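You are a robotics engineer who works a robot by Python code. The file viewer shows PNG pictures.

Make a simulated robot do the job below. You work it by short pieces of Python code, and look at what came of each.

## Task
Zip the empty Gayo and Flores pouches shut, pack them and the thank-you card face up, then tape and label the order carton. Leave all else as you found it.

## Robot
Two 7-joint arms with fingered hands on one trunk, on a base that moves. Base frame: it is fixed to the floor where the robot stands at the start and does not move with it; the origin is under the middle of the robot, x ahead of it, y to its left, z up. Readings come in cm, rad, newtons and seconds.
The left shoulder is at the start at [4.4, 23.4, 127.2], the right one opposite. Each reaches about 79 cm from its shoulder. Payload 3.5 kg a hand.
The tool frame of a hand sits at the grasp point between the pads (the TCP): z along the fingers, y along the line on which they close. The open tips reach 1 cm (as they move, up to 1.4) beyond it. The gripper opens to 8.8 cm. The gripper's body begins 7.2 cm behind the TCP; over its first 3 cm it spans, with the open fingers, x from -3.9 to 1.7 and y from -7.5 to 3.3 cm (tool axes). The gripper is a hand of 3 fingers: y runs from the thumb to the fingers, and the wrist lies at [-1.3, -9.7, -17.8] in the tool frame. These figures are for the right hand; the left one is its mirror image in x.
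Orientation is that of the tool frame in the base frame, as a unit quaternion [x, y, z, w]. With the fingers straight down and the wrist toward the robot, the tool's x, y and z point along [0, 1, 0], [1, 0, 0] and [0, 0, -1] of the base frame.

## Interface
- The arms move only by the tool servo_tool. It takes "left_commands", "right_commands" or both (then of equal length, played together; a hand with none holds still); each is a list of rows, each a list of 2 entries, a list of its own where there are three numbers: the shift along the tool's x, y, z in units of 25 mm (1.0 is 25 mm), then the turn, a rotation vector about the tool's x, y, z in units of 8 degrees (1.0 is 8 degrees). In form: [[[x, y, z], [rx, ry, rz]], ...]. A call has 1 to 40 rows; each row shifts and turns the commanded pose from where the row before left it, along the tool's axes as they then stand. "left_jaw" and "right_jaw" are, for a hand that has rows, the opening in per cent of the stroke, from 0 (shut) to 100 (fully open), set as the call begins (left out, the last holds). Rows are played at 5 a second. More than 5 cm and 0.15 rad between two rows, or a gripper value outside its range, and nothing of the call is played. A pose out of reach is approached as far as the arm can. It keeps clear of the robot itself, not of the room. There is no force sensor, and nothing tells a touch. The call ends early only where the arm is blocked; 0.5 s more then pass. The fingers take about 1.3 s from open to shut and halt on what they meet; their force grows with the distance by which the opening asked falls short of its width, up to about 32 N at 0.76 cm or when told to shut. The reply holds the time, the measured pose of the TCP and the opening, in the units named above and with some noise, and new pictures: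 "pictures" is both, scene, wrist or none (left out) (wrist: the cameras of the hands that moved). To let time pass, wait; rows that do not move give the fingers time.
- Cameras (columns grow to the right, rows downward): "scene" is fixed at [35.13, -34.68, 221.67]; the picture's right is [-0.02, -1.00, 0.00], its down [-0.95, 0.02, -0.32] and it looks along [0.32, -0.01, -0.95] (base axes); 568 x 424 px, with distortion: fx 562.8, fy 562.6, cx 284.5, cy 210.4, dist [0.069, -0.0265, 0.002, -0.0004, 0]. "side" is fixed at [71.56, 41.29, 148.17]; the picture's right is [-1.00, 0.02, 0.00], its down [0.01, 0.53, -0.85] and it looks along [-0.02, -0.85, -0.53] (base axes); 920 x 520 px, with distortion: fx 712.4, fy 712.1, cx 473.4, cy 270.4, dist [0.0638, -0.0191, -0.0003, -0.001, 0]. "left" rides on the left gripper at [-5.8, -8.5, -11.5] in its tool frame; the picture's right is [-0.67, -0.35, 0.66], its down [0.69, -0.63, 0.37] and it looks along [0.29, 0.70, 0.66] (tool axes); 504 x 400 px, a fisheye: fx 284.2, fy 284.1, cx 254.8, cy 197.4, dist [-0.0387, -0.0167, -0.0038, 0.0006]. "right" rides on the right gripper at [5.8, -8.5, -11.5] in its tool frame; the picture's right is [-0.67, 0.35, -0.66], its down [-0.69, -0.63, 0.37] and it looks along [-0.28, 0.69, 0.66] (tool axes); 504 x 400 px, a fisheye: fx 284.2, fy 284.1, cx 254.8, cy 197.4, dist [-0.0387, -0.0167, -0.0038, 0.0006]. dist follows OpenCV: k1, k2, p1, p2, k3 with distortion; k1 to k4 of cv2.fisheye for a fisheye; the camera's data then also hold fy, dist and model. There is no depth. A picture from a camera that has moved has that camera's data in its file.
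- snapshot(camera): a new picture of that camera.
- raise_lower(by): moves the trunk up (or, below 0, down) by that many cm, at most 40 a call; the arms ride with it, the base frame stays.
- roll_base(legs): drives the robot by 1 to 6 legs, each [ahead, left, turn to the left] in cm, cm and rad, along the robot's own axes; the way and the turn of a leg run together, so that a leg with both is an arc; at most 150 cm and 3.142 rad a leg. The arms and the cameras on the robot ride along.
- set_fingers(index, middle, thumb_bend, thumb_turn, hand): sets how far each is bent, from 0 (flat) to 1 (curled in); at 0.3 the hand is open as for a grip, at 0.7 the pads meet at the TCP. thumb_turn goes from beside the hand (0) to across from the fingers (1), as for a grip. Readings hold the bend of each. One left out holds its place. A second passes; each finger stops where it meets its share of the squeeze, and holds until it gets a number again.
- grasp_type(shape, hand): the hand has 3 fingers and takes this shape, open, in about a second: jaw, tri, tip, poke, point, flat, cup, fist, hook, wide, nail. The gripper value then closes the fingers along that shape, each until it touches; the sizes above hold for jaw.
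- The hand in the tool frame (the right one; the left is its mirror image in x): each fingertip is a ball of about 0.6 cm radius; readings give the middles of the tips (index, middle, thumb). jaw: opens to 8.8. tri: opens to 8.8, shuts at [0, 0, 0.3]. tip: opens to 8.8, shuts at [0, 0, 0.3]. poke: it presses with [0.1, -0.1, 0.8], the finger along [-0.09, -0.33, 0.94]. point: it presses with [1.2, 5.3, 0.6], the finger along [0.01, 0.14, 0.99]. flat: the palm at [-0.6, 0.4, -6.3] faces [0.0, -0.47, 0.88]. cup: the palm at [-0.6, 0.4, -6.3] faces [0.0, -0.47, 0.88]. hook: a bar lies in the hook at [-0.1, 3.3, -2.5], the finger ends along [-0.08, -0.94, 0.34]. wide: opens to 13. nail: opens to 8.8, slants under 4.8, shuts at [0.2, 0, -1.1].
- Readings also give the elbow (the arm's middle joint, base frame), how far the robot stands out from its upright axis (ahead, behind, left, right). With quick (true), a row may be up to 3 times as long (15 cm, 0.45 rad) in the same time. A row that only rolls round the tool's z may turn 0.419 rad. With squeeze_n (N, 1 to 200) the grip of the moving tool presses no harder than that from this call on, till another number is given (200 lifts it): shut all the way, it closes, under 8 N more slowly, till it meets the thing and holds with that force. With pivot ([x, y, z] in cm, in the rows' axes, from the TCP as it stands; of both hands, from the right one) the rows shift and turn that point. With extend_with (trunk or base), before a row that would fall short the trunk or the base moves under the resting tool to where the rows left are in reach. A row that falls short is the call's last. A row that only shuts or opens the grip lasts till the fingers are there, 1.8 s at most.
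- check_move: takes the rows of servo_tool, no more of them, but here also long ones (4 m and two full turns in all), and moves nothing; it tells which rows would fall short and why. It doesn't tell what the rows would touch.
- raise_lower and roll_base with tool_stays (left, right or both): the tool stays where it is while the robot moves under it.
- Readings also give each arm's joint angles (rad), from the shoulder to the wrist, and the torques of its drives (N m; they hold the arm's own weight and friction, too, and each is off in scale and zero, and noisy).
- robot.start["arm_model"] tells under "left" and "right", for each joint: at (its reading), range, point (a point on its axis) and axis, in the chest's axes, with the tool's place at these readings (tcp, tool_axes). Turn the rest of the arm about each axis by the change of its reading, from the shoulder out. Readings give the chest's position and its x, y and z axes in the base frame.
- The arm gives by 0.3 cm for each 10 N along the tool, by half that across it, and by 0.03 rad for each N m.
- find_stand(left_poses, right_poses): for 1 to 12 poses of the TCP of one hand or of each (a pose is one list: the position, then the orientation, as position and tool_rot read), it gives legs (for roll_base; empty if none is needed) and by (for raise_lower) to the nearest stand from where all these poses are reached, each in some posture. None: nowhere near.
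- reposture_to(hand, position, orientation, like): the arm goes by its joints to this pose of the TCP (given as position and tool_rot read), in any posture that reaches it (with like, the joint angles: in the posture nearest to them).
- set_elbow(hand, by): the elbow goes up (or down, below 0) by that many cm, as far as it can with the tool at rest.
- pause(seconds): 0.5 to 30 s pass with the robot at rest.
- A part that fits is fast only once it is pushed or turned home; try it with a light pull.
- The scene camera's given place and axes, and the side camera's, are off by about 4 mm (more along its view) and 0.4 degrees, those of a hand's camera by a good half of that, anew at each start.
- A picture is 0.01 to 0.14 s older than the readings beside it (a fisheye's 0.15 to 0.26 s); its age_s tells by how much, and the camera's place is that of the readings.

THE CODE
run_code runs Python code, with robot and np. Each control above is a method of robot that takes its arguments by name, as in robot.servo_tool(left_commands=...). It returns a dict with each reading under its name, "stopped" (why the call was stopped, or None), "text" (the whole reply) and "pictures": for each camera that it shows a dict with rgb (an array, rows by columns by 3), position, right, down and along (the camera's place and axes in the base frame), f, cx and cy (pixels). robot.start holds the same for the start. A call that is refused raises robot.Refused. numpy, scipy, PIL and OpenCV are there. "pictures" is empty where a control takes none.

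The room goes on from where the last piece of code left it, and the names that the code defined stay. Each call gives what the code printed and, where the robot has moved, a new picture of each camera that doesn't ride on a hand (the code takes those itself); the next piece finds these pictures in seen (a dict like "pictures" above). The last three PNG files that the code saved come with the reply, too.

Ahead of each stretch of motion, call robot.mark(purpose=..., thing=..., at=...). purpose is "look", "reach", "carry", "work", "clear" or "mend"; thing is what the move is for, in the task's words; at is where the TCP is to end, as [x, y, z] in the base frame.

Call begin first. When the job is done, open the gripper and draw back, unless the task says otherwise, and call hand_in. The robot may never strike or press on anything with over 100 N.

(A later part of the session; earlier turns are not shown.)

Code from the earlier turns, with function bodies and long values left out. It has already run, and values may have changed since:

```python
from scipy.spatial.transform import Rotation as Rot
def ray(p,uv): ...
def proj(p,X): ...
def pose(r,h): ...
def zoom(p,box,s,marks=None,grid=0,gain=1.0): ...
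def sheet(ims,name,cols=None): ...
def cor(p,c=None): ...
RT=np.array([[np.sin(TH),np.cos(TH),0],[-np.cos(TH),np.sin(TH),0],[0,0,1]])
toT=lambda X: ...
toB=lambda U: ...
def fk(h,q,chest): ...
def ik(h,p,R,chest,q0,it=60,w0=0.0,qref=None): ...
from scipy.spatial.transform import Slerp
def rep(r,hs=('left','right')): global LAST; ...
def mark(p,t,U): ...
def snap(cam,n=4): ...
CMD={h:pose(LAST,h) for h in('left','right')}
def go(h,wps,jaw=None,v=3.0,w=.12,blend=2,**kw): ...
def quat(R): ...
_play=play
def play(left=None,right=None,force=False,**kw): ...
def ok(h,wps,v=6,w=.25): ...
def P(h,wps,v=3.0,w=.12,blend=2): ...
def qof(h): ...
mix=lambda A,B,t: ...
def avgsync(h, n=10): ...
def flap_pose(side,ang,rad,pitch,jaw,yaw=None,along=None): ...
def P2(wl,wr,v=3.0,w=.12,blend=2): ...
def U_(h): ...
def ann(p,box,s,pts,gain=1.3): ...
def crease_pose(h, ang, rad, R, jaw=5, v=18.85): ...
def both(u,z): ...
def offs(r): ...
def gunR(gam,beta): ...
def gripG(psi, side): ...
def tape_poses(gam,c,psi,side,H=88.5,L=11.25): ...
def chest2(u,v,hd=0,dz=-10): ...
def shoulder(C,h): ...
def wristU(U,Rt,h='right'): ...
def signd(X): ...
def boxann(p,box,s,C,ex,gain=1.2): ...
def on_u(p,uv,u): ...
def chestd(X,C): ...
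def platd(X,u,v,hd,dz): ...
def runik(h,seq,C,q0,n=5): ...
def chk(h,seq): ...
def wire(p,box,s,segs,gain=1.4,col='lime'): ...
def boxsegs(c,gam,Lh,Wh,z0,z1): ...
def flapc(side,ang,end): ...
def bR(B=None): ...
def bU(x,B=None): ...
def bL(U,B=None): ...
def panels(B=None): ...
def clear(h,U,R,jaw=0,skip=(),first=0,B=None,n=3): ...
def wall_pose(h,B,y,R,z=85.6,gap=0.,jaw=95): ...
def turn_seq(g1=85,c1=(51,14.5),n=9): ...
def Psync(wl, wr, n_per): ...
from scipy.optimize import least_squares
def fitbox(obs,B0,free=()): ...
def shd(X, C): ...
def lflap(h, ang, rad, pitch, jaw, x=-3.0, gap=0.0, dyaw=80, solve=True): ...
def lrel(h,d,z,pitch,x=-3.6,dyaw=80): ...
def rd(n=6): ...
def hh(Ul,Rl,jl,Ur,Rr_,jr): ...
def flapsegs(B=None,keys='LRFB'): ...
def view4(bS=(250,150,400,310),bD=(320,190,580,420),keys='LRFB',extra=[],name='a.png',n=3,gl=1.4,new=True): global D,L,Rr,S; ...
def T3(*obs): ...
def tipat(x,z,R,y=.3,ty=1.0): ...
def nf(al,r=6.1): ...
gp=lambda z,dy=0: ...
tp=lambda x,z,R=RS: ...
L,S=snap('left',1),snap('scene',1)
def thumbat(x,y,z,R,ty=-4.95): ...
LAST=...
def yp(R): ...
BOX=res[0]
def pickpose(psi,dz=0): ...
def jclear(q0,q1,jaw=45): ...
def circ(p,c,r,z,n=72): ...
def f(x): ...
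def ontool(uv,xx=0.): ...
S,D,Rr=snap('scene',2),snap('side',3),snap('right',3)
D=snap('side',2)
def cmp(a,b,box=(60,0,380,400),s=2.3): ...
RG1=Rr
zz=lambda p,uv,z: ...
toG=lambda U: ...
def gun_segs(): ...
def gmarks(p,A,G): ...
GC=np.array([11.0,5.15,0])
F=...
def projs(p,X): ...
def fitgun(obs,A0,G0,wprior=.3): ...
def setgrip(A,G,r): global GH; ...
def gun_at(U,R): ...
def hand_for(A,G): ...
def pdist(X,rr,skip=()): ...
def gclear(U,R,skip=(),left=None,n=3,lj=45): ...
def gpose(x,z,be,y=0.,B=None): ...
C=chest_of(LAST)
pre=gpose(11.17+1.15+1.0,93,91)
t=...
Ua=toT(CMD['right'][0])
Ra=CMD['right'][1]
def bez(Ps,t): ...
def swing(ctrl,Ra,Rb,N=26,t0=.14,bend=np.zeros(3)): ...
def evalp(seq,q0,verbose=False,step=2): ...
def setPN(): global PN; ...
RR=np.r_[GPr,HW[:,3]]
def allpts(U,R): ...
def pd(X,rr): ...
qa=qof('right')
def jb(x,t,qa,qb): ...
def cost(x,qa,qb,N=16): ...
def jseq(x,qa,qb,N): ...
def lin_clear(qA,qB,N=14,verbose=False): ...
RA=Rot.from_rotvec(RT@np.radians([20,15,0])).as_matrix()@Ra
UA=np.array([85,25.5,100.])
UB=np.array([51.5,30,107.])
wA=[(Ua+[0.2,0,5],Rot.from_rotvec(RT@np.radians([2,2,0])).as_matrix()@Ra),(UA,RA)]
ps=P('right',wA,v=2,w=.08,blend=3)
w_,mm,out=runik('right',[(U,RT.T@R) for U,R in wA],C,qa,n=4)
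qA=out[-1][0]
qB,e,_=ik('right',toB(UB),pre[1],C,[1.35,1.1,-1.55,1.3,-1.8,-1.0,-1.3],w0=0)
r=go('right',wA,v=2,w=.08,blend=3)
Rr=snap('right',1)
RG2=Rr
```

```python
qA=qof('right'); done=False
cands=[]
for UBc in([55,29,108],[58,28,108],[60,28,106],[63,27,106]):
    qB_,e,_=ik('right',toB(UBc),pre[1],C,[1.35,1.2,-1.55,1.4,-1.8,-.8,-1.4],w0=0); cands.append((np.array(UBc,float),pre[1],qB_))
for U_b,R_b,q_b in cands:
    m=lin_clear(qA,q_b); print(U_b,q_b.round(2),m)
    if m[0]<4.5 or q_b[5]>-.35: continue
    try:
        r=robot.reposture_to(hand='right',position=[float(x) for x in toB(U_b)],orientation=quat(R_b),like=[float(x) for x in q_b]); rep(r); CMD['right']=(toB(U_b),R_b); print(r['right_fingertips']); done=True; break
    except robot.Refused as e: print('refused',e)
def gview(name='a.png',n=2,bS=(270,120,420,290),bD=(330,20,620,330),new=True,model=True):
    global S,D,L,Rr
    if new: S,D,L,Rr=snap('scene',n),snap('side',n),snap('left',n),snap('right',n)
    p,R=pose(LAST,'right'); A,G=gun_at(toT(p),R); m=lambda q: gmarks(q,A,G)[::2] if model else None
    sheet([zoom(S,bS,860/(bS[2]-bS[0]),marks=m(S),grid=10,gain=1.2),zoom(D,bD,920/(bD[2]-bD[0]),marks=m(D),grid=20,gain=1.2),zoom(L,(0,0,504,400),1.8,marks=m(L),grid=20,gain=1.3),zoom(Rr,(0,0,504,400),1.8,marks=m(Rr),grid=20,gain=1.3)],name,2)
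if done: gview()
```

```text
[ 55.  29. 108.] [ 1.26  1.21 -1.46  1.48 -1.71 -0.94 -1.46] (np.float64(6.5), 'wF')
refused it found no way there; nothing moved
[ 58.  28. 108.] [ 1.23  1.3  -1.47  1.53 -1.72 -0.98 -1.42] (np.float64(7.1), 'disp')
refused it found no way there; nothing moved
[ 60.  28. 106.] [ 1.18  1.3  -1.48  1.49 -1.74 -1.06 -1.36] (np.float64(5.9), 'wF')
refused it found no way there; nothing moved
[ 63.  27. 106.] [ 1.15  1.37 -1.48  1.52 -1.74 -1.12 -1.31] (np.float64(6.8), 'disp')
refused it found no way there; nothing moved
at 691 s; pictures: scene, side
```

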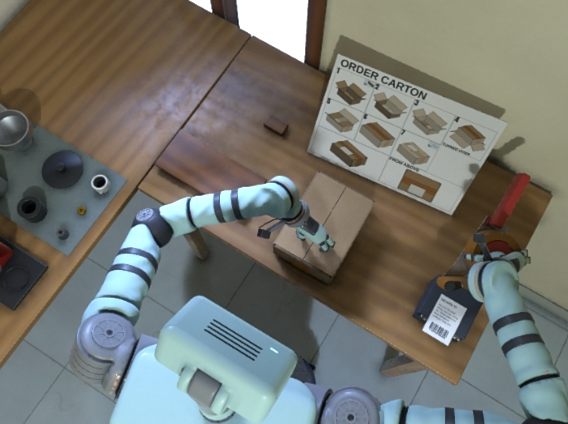

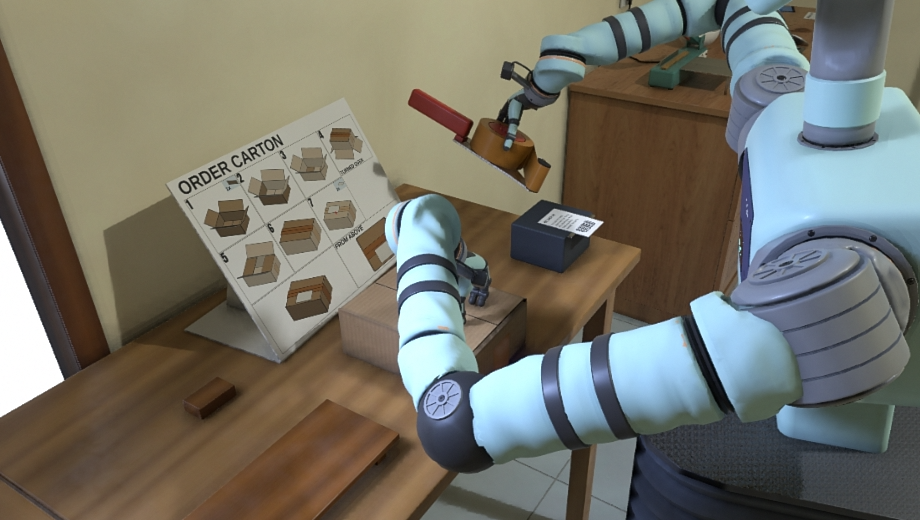

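```python
def track(seq,q0,w0=0.,h='right',sub=2):
    q=np.array(q0); Q=[q]; worst=0; p0,R0,_,_=fk(h,q,C)
    for U,R in seq:
        p=toB(U); sl=Slerp([0,1],Rot.from_matrix([R0,R]))
        for t in np.linspace(0,1,sub+1)[1:]:
            q,e,_=ik(h,p0+(p-p0)*t,sl(t).as_matrix(),C,q,it=14 if w0 else 8,w0=w0)
        worst=max(worst,e); Q.append(q); p0,R0=p,R
    return worst,np.array(Q)
qA=qof('right'); pA,RAm,_,_=fk('right',qA,C); dU=UA-toT(pA); dR=CMD['right'][1]@RAm.T; print(dU.round(2),np.degrees(Rot.from_matrix(dR).magnitude()).round(2))
def jline(qa,qb,N,bump=np.zeros(7),dU=dU,dR=dR):
    o=[]
    for k in range(1,N+1):
        s=k/N; s=.6*s+.4*(3*s*s-2*s**3); p,R,_,_=fk('right',qa+(qb-qa)*s+bump*np.sin(np.pi*s),C); o.append((toT(p)+dU*(1-s),Rot.from_rotvec(Rot.from_matrix(dR).as_rotvec()*(1-s)).as_matrix()@R))
    return o
for sw in(-.3,-.15,0,.15,.3):
    # swivel the elbow at the far end and in the middle
    qb,e,_=ik('right',toB(UB),pre[1],C,qB+sw*np.array([-.6,0,1,0,-.6,0,0]),w0=0)
    seq=jline(qA,qb,20)
    o=[]
    for w0 in(0,.04,.15):
        w_,Q=track(seq,qA,w0); o.append((round(w_,1),np.abs(np.diff(Q,axis=0)).max().round(2),Q[-1][5].round(2)))
    print(sw,qb.round(2),o,min(pd(allpts(U,R),RR).min() for U,R in seq).round(1))
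seq=jline(qA,qB,20); w_,Q=track(seq,qA,0); print(Q.round(2))
print(_play(right=[(toB(U),R) for U,R in seq],check=True))
```

```text
[ 0.16  0.34 -0.21] 0.13
-0.3 [ 1.44  1.1  -1.73  1.4  -1.49 -1.06 -1.5 ] [(np.float64(0.0), np.float64(0.17), np.float64(-0.92)), (np.float64(16.5), np.float64(0.43), np.float64(1.0)), (np.float64(16.5), np.float64(0.31), np.float64(1.0))] 5.3
-0.15 [ 1.36  1.11 -1.61  1.4  -1.58 -0.99 -1.5 ] [(np.float64(0.0), np.float64(0.14), np.float64(-0.86)), (np.float64(16.5), np.float64(0.42), np.float64(1.0)), (np.float64(16.5), np.float64(0.36), np.float64(1.0))] 5.3
0 [ 1.29  1.1  -1.49  1.4  -1.68 -0.92 -1.5 ] [(np.float64(0.0), np.float64(0.13), np.float64(-0.79)), (np.float64(0.0), np.float64(0.2), np.float64(-0.9)), (np.float64(16.5), np.float64(0.43), np.float64(1.0))] 5.4
0.15 [ 1.22  1.1  -1.37  1.4  -1.78 -0.86 -1.48] [(np.float64(0.0), np.float64(0.12), np.float64(-0.74)), (np.float64(0.0), np.float64(0.18), np.float64(-0.88)), (np.float64(16.5), np.float64(0.49), np.float64(1.0))] 5.5
0.3 [ 1.15  1.08 -1.26  1.4  -1.88 -0.8  -1.46] [(np.float64(0.0), np.float64(0.12), np.float64(-0.69)), (np.float64(0.0), np.float64(0.15), np.float64(-0.86)), (np.float64(0.0), np.float64(0.32), np.float64(-0.89))] 5.5
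[[ 1.68  1.85 -1.74  2.02 -2.4   1.2  -1.35]
 [ 1.67  1.81 -1.74  1.98 -2.38  1.11 -1.36]
 [ 1.66  1.79 -1.73  1.96 -2.35  1.03 -1.36]
 [ 1.65  1.75 -1.73  1.93 -2.32  0.94 -1.37]
 [ 1.63  1.72 -1.72  1.9  -2.28  0.84 -1.38]
 [ 1.61  1.68 -1.71  1.87 -2.24  0.73 -1.38]
 [ 1.6   1.64 -1.7   1.84 -2.2   0.62 -1.39]
 [ 1.57  1.6  -1.69  1.81 -2.16  0.5  -1.4 ]
 [ 1.55  1.56 -1.67  1.77 -2.12  0.37 -1.4 ]
 [ 1.53  1.52 -1.66  1.74 -2.08  0.25 -1.41]
 [ 1.51  1.47 -1.65  1.7  -2.05  0.12 -1.4 ]
 [ 1.47  1.43 -1.62  1.66 -2.04 -0.   -1.38]
 [ 1.42  1.38 -1.56  1.63 -2.03 -0.11 -1.38]
 [ 1.37  1.34 -1.5   1.59 -2.01 -0.21 -1.39]
 [ 1.32  1.3  -1.45  1.56 -1.99 -0.31 -1.4 ]
 [ 1.28  1.25 -1.4   1.53 -1.97 -0.41 -1.41]
 [ 1.25  1.21 -1.36  1.5  -1.95 -0.5  -1.42]
 [ 1.21  1.18 -1.33  1.47 -1.94 -0.59 -1.43]
 [ 1.19  1.14 -1.29  1.44 -1.92 -0.67 -1.44]
 [ 1.16  1.11 -1.26  1.42 -1.91 -0.73 -1.45]
 [ 1.14  1.08 -1.24  1.4  -1.9  -0.79 -1.46]]
every row is in reach
right fingertips at the last pose, as now bent (base frame): [[90.0, -59.0, 110.6], [90.8, -58.9, 109.3], [81.5, -54.8, 103.7]]
at 691 s; pictures: scene, side
```

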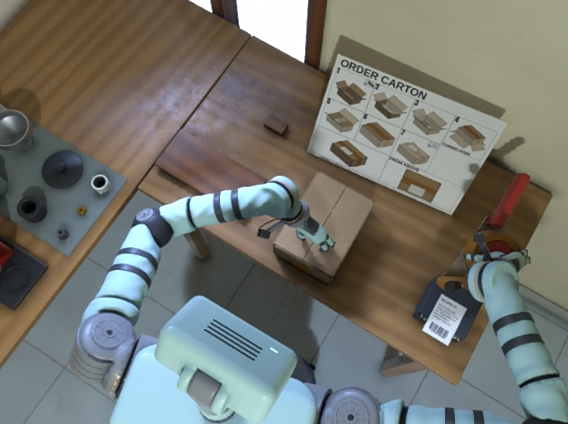

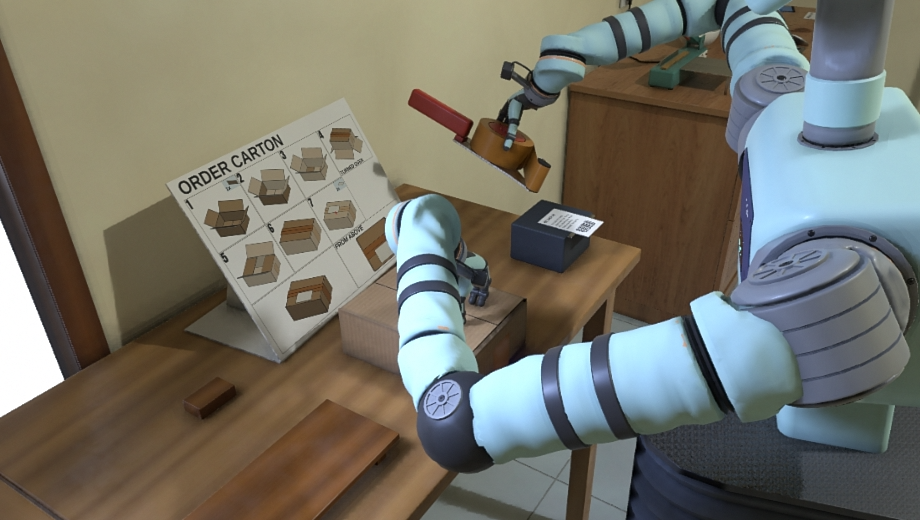

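```python
qB3,e,_=ik('right',toB(UB),pre[1],C,qB+.3*np.array([-.6,0,1,0,-.6,0,0]),w0=0)
seq=jline(qA,qB3,22); SWING=seq; qSW=(qA,qB3)
mark('carry','tape gun',UB)
r=play(right=[(toB(U),R) for U,R in seq]); print(r['right_fingertips'])
gview()
```

```text
t 696.3 stopped: None
  right tcp [ 51.83  30.02 106.86] z [-0.99 -0.1  -0.03] y [-0.1   0.82  0.57] w 10.6 bend [0.28, 0.27, 0.0, 1.0] 
     q [ 1.03  1.05 -1.06  1.41 -2.1  -0.7  -1.39] elb [ 89.   3. 108.]
   off right [ 0.33  0.02 -0.14] [ 0.22 -0.09  0.09]
[[0.43, 5.56, -0.34], [-1.08, 5.49, 0.08], [-0.11, -6.13, -0.35]]
at 697 s; pictures: scene, side, a.png
```

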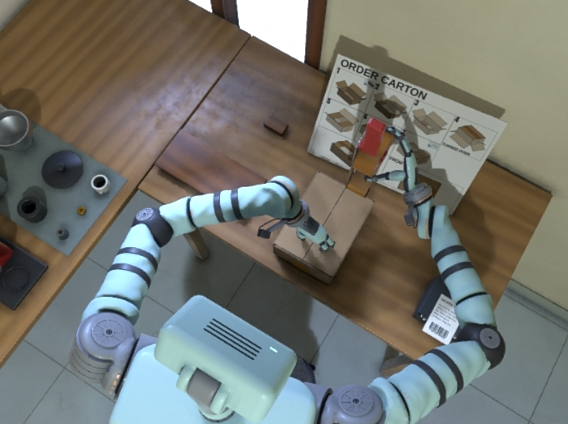

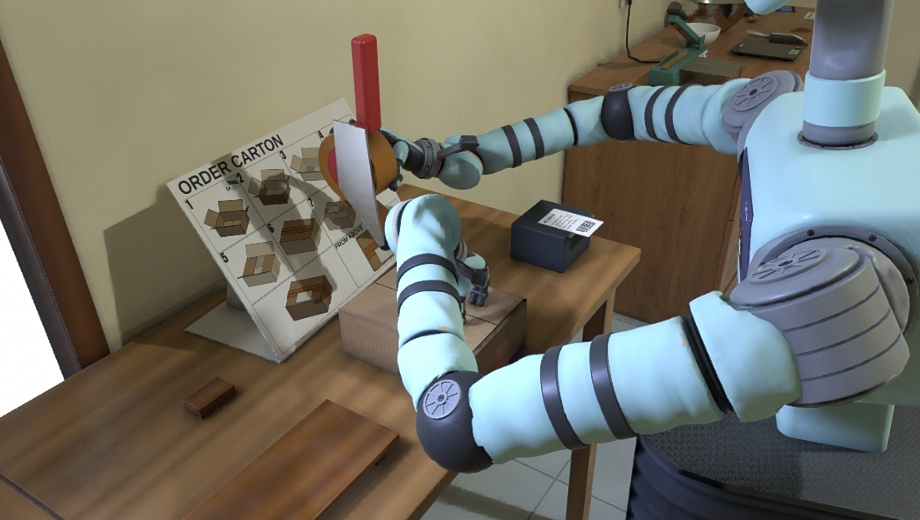

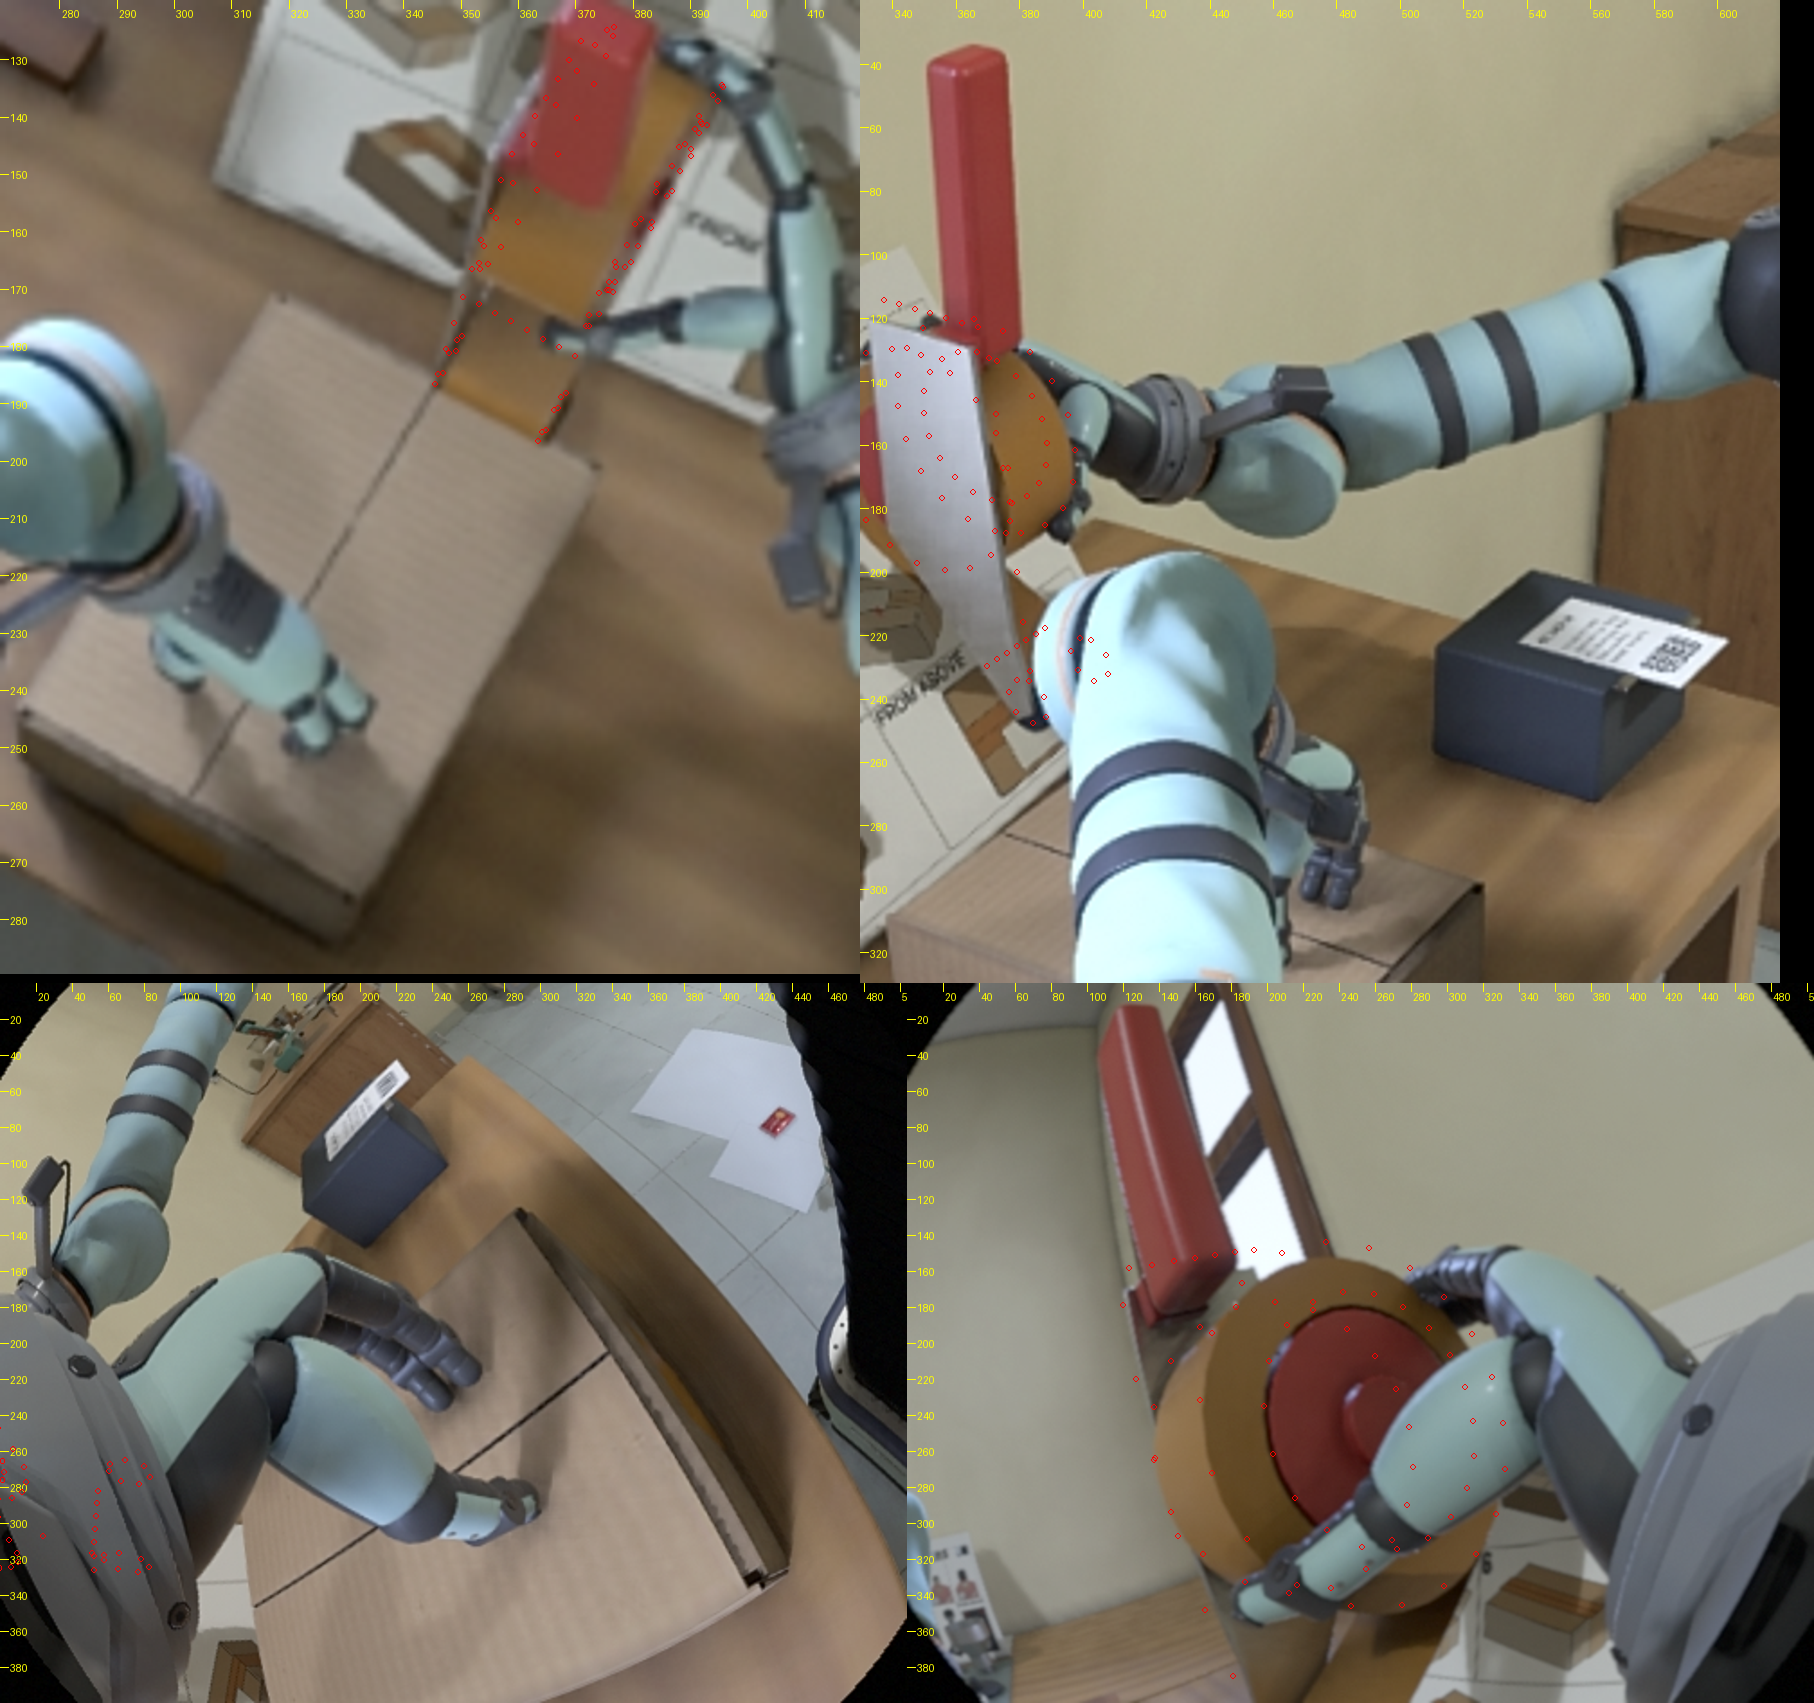

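```python
RG3,DG3,SG3,LG3=Rr,D,S,LAST
def red(p):
    a=p['rgb'].astype(float); return (a[...,0]-a[...,1])/(a[...,0]+a[...,1]+8)
rd_=red(Rr)
sheet([zoom(Rr,(90,0,310,400),2.9,grid=10,gain=1.5),zoom((np.clip(rd_/.5,0,1)*255).astype(np.uint8)[...,None].repeat(3,2),(90,0,310,400),2.9,grid=10),zoom(D,(310,25,420,260),5,grid=10,gain=1.3)],'b.png',3)
sheet([zoom(S,(335,110,405,205),11,grid=5,gain=1.3),zoom(D,(355,200,405,260),16,grid=5,gain=1.5)],'c.png',2)
```

```text
at 697 s; pictures: b.png, c.png
```

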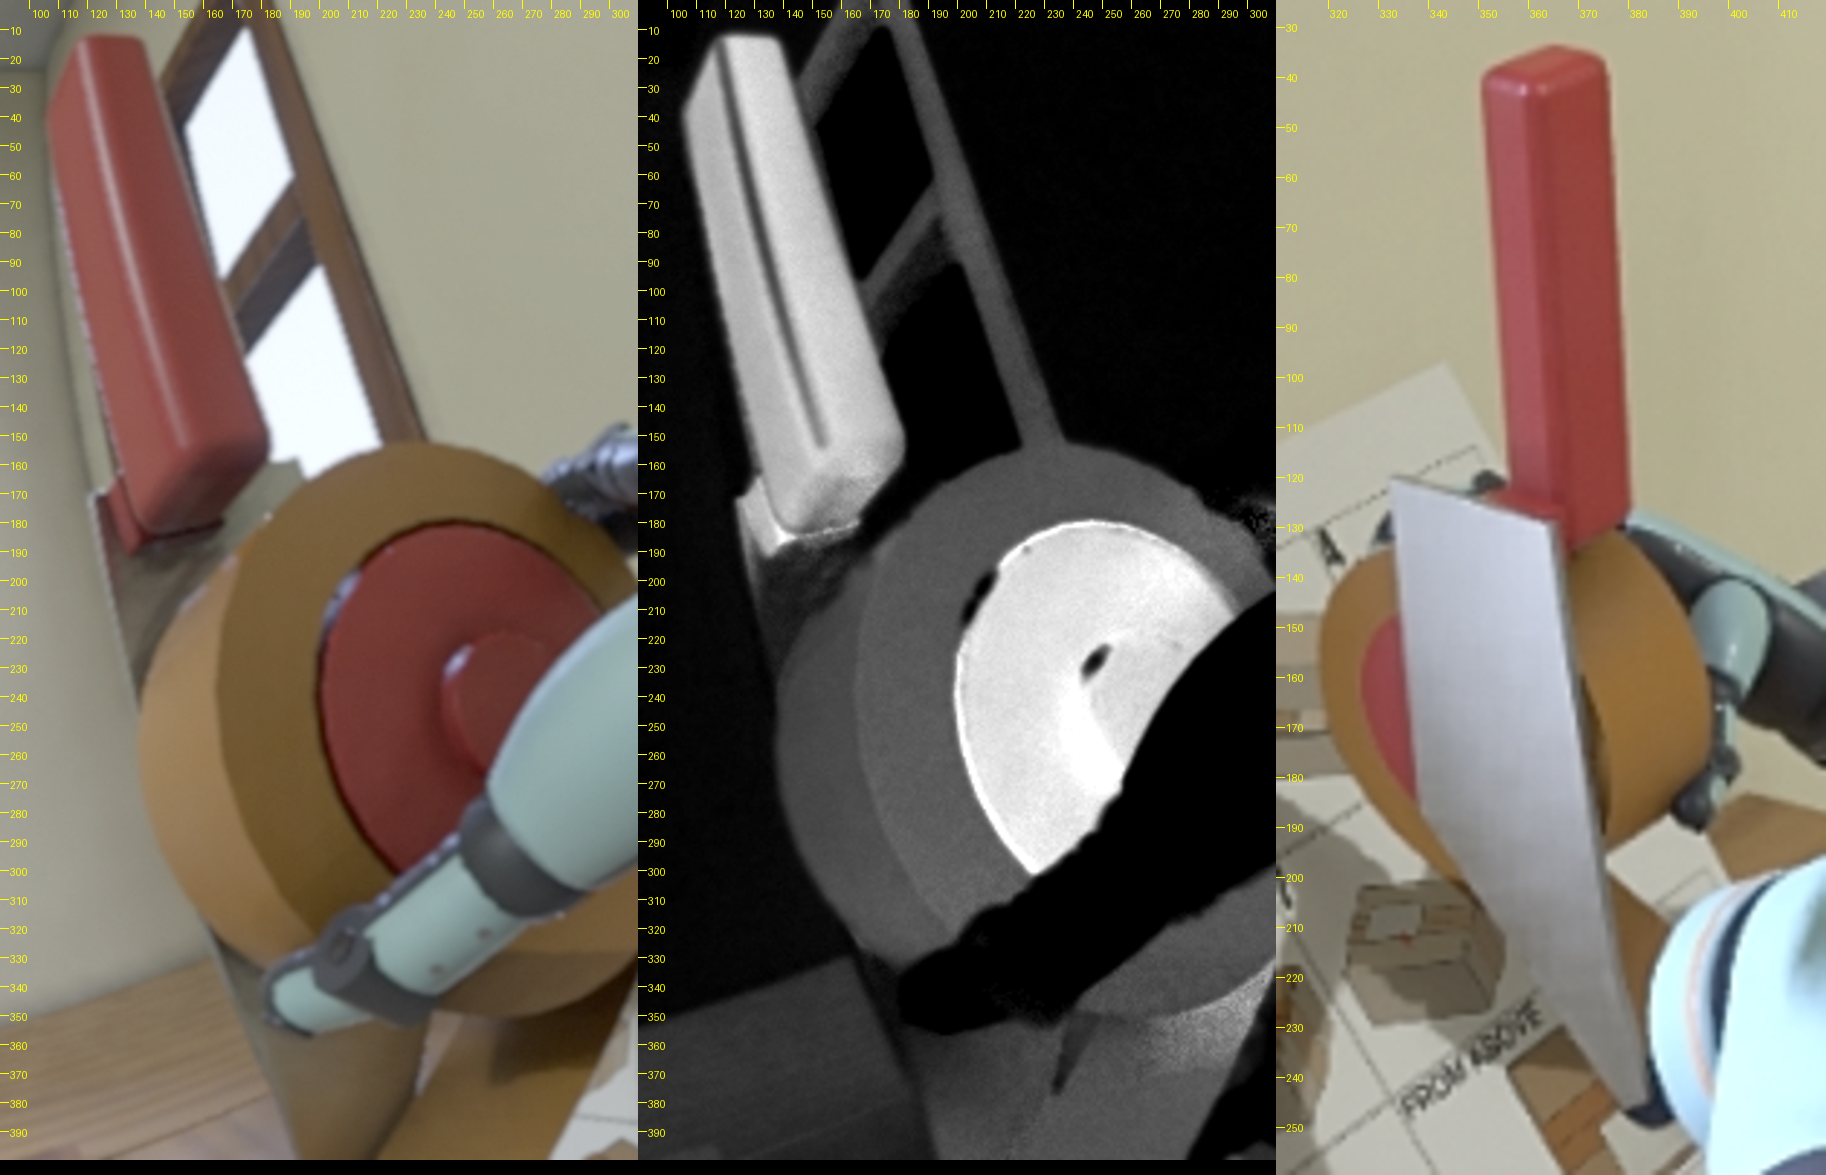

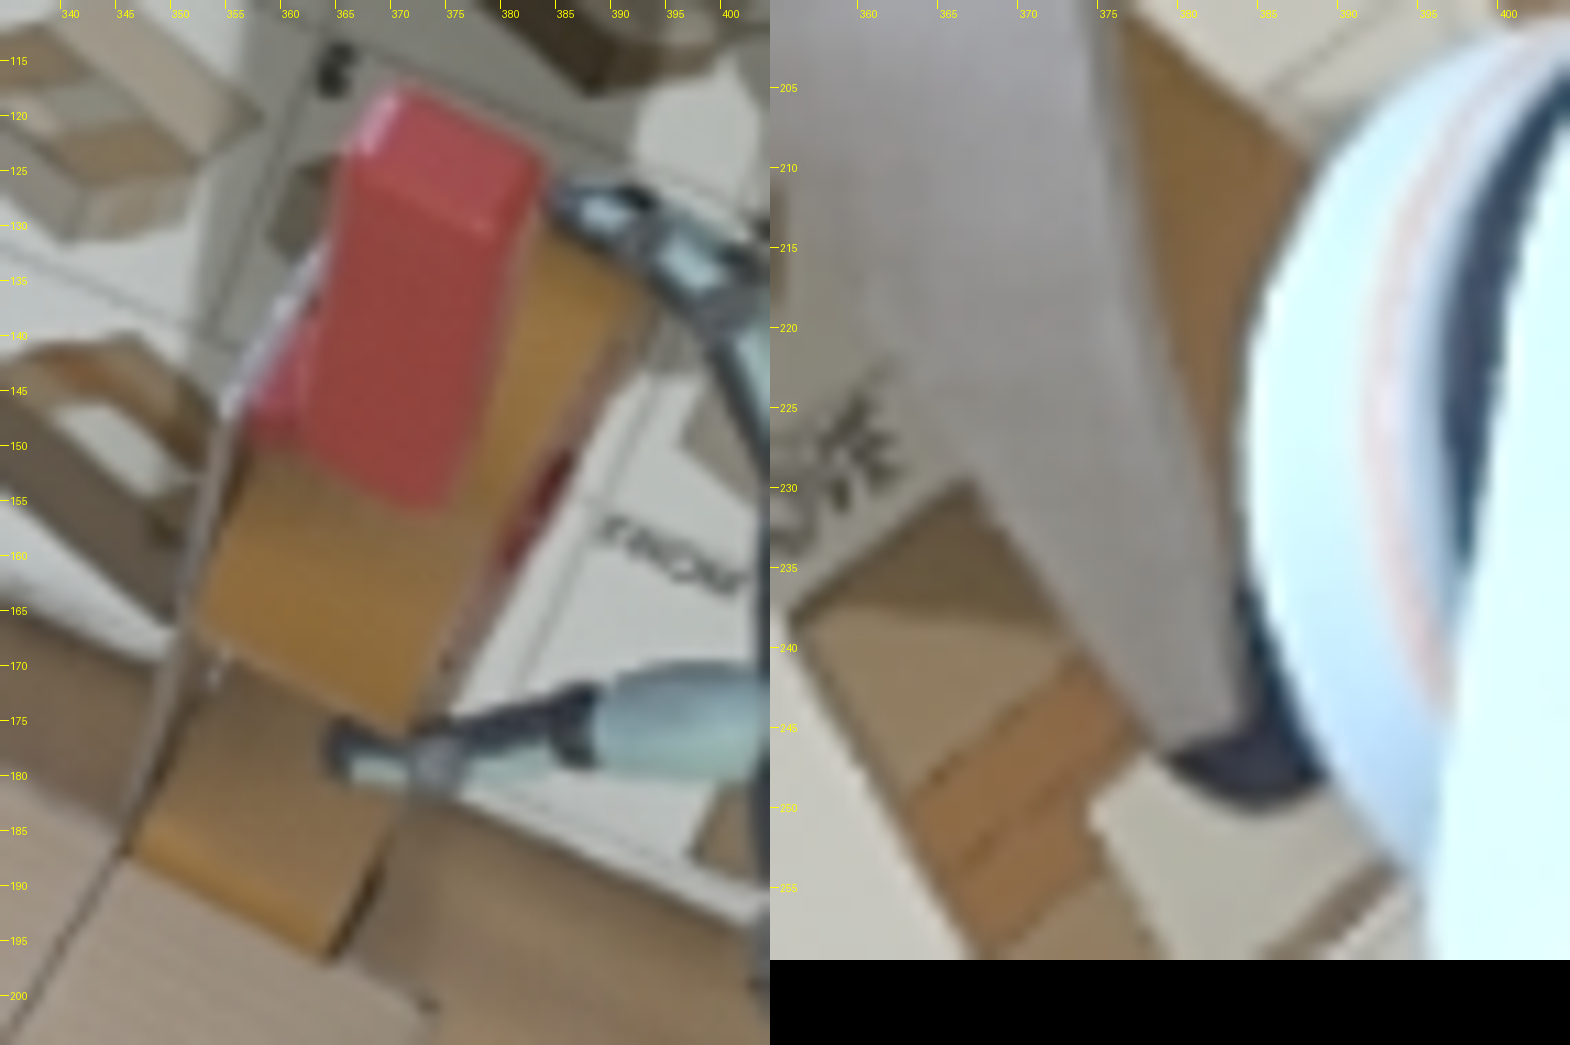

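```python
p,R=pose(LAST,'right'); A0,G0=gun_at(toT(p),R)
oR=[(RG3,(120,170),'pc1'),(RG3,(193,157.5),'pc2'),(RG3,(182.5,155),'h1'),(RG3,(134,191.5),'h2'),(RG3,(105.5,39),'h3')]+[(RG3,u,'hub') for u in((199,240),(246,179),(226,301),(214,195),(285,200))]+[(RG3,u,'edge') for u in((137.5,245),(160,320),(192.5,399))]
oF=[(DG3,(332.5,120.5),list(F['pc2']+[0,0,.25]),1.5),(DG3,(363.8,129.5),list(F['pc1']+[0,0,.25]),1.5),(DG3,(384.5,243.8),'rb',2),(SG3,(348.3,183),'rb',2.5),(SG3,(366.8,192.9),'rt',2.5)]
for ob in(oR,oF,oR+oF):
    A,G,res,x=fitgun(ob,A0,G0,.1); print('roller local',bL(A).round(2),'c axis',(G[:,2]@bR()).round(3),'a',(G[:,0]@bR()).round(3),res)
# carton
obs=[(S,(332.2,276.3),(-1,-1,'zl')),(S,(373.7,201.3),(1,-1,'zl')),(S,(318.5,171),(1,1,'zl')),(S,(272.8,243.3),(-1,1,'zl')),(D,(526,299),(-1,-1,'zl')),(D,(338.5,307.5),(1,1,'zl'))]
print(fitbox(obs,BOX))
print('seam',[bL(zz(S,u,88.5)).round(2) for u in((345.5,187.2),(302.5,258.5))],[bL(zz(L,u,88.5)).round(2) for u in((140.5,346),(337,206),(250,268))],[bL(zz(D,u,88.5)).round(2) for u in((375.5,282.3),(496,325.3))])
```

```text
roller local [ 9.67 -2.04 95.68] c axis [-0.01  1.   -0.01] a [0.01 0.01 1.  ] [ 0.4  0.6 -1.7 -0.1  0.5 -0.5  1.4 -0.3  0.5 -0.2  0.5 -1.4 -0.   0.4  1.1 -1.2 -0.5  0.8]
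roller local [ 9.31 -2.89 95.52] c axis [-0.02  1.   -0.04] a [0.03 0.04 1.  ] [-0.3  0.2  0.4 -0.1 -1.4 -0.7 -0.2  1.5  0.1  0.5]
roller local [ 9.32 -2.83 95.62] c axis [-0.01  1.   -0.04] a [0.02 0.04 1.  ] [-0.   1.4 -0.9  1.6  1.1 -1.7  1.2  0.8  0.7  1.4 -0.5 -0.8 -0.1  0.1  3.1 -2.2 -1.9 -0.9  0.3 -0.8  1.  -0.3 -2.3 -1.5 -0.6  0.6 -0.3 -0.2]
({'c': array([48.48, 15.58]), 'gam': np.float64(91.12984419790247), 'L': 11.17, 'W': 8.0, 'ze': 87.75, 'zl': 88.1}, array([-1.1,  0.3,  0.5, -0.2,  0.2,  0.2,  1.2,  0.5, -1.8,  0.6,  1.3,  0.7]))
seam [array([10.78,  0.38, 88.5 ]), array([-10.77,   0.25,  88.5 ])] [array([10.64,  0.24, 88.5 ]), array([-10.71,   0.18,  88.5 ]), array([-4.23, -0.1 , 88.5 ])] [array([10.73,  0.55, 88.5 ]), array([-10.88,   0.52,  88.5 ])]
at 697 s; pictures: none, as the robot has not moved
```

```python
import cv2
from scipy import ndimage as ndi
A,G,res,x=fitgun(oR+[o[:3]+(o[3]*2.5,) for o in oF],A0,G0,.1); setgrip(A,G,LG3); GH3=(GH[0].copy(),GH[1].copy()); print(GH[0].round(2),'roll centre in tool',(GH[0]+GH[1]@GC).round(2))
BOX=dict(BOX); BOX['c']=np.array([48.42,15.5]); BOX['gam']=90.6; setPN()
def sdf(p):
    m=ndi.gaussian_filter(red(p),.8)>.29; m=ndi.binary_fill_holes(ndi.binary_closing(m,iterations=3))
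    return ndi.gaussian_filter(ndi.distance_transform_edt(~m)-ndi.distance_transform_edt(m),1.),m
sd,m=sdf(RG3); cs=cv2.findContours(m.astype(np.uint8),cv2.RETR_EXTERNAL,cv2.CHAIN_APPROX_NONE)[0]; pts=np.vstack([c[:,0] for c in cs if len(c)>150])[::4].astype(float)
# camera in the tool frame
pT,RTl=pose(LG3,'right'); cc=cor(RG3); camo=(np.array(cc['position'])-pT)@RTl
X3=[];UV3=[]
for uv in pts:
    d=np.array(ray(cc,uv)).ravel()[-3:]@RTl; og=(camo-GH[0])@GH[1]; dg=d@GH[1]
    if uv[1]<150 and uv[0]<190:
        left_=uv[0]<118+ (uv[1]-14)*.25
        if left_ and uv[1]<40: t=(-.3-og[1])/dg[1]
        else: t=((1.5 if left_ else -1.5)-og[2])/dg[2]
    elif uv[0]>195 and uv[1]>170 and (uv[0]-226)*.72+(uv[1]-300)*.69<-6 and not(uv[0]>240 and uv[1]>215) and not(190<uv[1]<222 and uv[0]<216): t=(-2.35-og[2])/dg[2]
    else: continue
    X3.append(og+t*dg); UV3.append(uv)
X3=np.array(X3); UV3=np.array(UV3); S3v=ndi.map_coordinates(sd,UV3[:,::-1].T,order=1); print(len(X3))
def gtrack(p,wp=.6):
    sd,_=sdf(p)
    def mk(x):
        Gm=Rot.from_rotvec(x[3:]/10).as_matrix()@GH3[1]; return GH3[0]+GH3[1]@GC+x[:3]-Gm@GC,Gm
    def f(x):
        a,Gm=mk(x); Xb=pT+(a+X3@Gm.T)@RTl.T; uv=np.array([proj(cc,X_) for X_ in Xb])
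        return np.r_[ndi.map_coordinates(sd,uv[:,::-1].T,order=1,mode='nearest')-S3v,wp*x*[6,6,6,2,2,2]]
    def jac(x): f0=f(x); return np.array([(f(x+.02*e)-f0)/.02 for e in np.eye(6)]).T
    s=least_squares(f,np.zeros(6),jac=jac,loss='soft_l1',f_scale=.7,max_nfev=15); a,Gm=mk(s.x)
    print('  grip: roller shift (gun a,b,c)',((a-GH3[0])@GH3[1]).round(2),'turn deg about a,b,c',(np.degrees(s.x[3:]/10)@GH3[1]).round(1),'rms',np.sqrt((s.fun[:-6]**2).mean()).round(2))
    return a,Gm
gtrack(RG3); gtrack(RG2); gtrack(RG1)
XE=11.17+1.15; ZT=88.5+1.15
run=[(XE+.9,91,91),(XE+.9,83.8,91),(XE,83.8,91),(XE,88.3,91),(11,ZT,88),(3,ZT,80)]
print(ok('right',[gpose(*a) for a in run]))
for a in run: U,R=gpose(*a); print(a,U.round(1),gclear(U,R,skip=('wR','fR','fF','fB','wF','wB')))
```

```text
[ -6.3  -10.63   1.18] roll centre in tool [-0.44  0.    0.89]
115
  grip: roller shift (gun a,b,c) [0. 0. 0.] turn deg about a,b,c [0. 0. 0.] rms 0.0
  grip: roller shift (gun a,b,c) [ 0.12 -0.16 -0.12] turn deg about a,b,c [-0.1  0.2  0.5] rms 2.45
  grip: roller shift (gun a,b,c) [ 0.16 -0.79 -0.86] turn deg about a,b,c [ 2.7 -0.1  1.5] rms 0.88
(True, [2, 4, 5, 6, 7, 9], 'every row is in reach')
(13.22, 91, 91) [ 49.1  33.9 102.3] {'sign': (5.7, 14), 'table': (10.0, 0), 'disp': (11.6, 62)}
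(13.22, 83.8, 91) [49.1 33.9 95.1] {'sign': (2.1, 14), 'table': (2.8, 0), 'disp': (9.5, 62)}
(12.32, 83.8, 91) [49.1 33.  95.1] {'table': (2.8, 0), 'sign': (2.9, 14), 'disp': (8.9, 62)}
(12.32, 88.3, 91) [49.1 33.  99.6] {'sign': (5.1, 14), 'table': (7.3, 0), 'disp': (9.9, 62)}
(11, 89.65, 88) [ 49.2  31.1 101.2] {'sign': (7.6, 14), 'table': (8.6, 0), 'disp': (9.7, 62)}
(3, 89.65, 80) [ 49.3  21.4 101.7] {'left': (2.9, (28, 13)), 'fL': (5.3, 2), 'disp': (7.9, 62)}
at 697 s; pictures: scene, side
```

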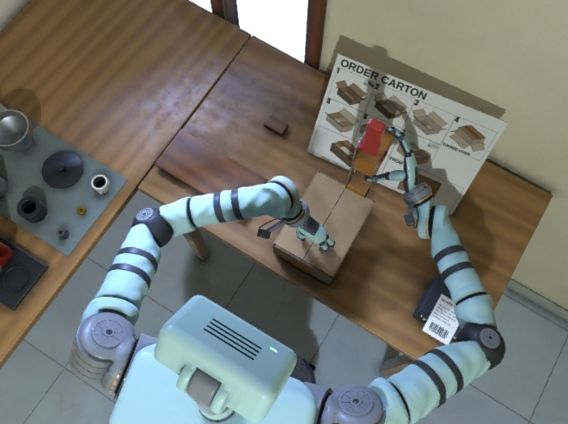

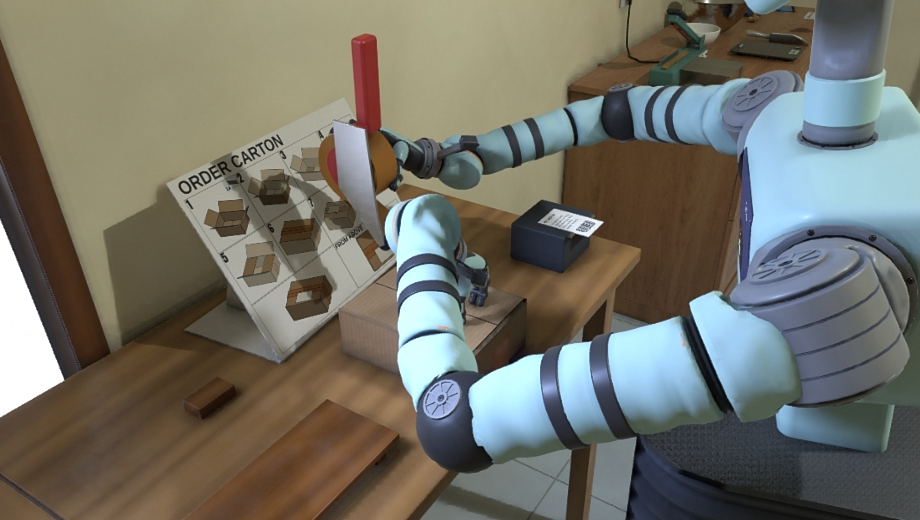

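```python
ORg=np.array([.3,0,-.14])
def gp(x,z,be,y=0.): U,R=gpose(x,z,be,y); return U-ORg,R
w=[gp(XE+1.0,92,91),gp(XE+.9,86,91),gp(XE+.7,83.8,91)+(1.2,)]
mark('carry','tape gun',w[-1][0])
UL=toT(CMD['left'][0]); RL=CMD['left'][1]
pr=P('right',w,v=2.0,blend=2); pl=P('left',[(UL+[0,0,-.3],RL)],v=.06,blend=1)
r=play(left=pl,right=pr); print(r['right_joint torques'],r['left_joint torques'],r['left_fingertips'])
TQf=np.array(r['right_joint torques'])
gview(bS=(290,125,420,255),bD=(310,70,560,330)); gtrack(Rr)
```

```text
t 699.6 stopped: None
  left tcp [48.65  9.24 89.36] z [ 0.01 -0.   -1.  ] y [0.99 0.1  0.  ] w 3.96 bend [0.52, 0.52, 0.52, 1.0] 
     q [ 1.16  0.38 -0.91  1.55  1.83 -1.48 -0.15] elb [ 18. -10. 102.]
  right tcp [48.88 33.75 95.1 ] z [-1.   -0.09  0.01] y [-0.07  0.82  0.57] w 10.59 bend [0.28, 0.27, 0.0, 1.0] 
     q [ 1.04  0.63 -1.14  0.72 -2.15 -1.13 -1.15] elb [ 78.   4. 101.]
   off left [-0.01 -0.01  0.41] [-0.24  0.7   0.54]
   off right [ 0.04  0.06 -0.1 ] [-0.12  0.01 -0.07]
[16.5, 6.78, 4.95, 2.02, 0.79, -0.52, 0.14] [7.95, 1.32, 0.33, -0.34, -0.35, -0.58, -0.01] [[-0.52, 2.61, 0.23], [0.89, 2.64, 0.28], [-0.04, -2.65, 0.3]]
  grip: roller shift (gun a,b,c) [0.02 0.34 0.47] turn deg about a,b,c [-0.7  0.8 -0.7] rms 0.57
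at 701 s; pictures: scene, side, a.png
```

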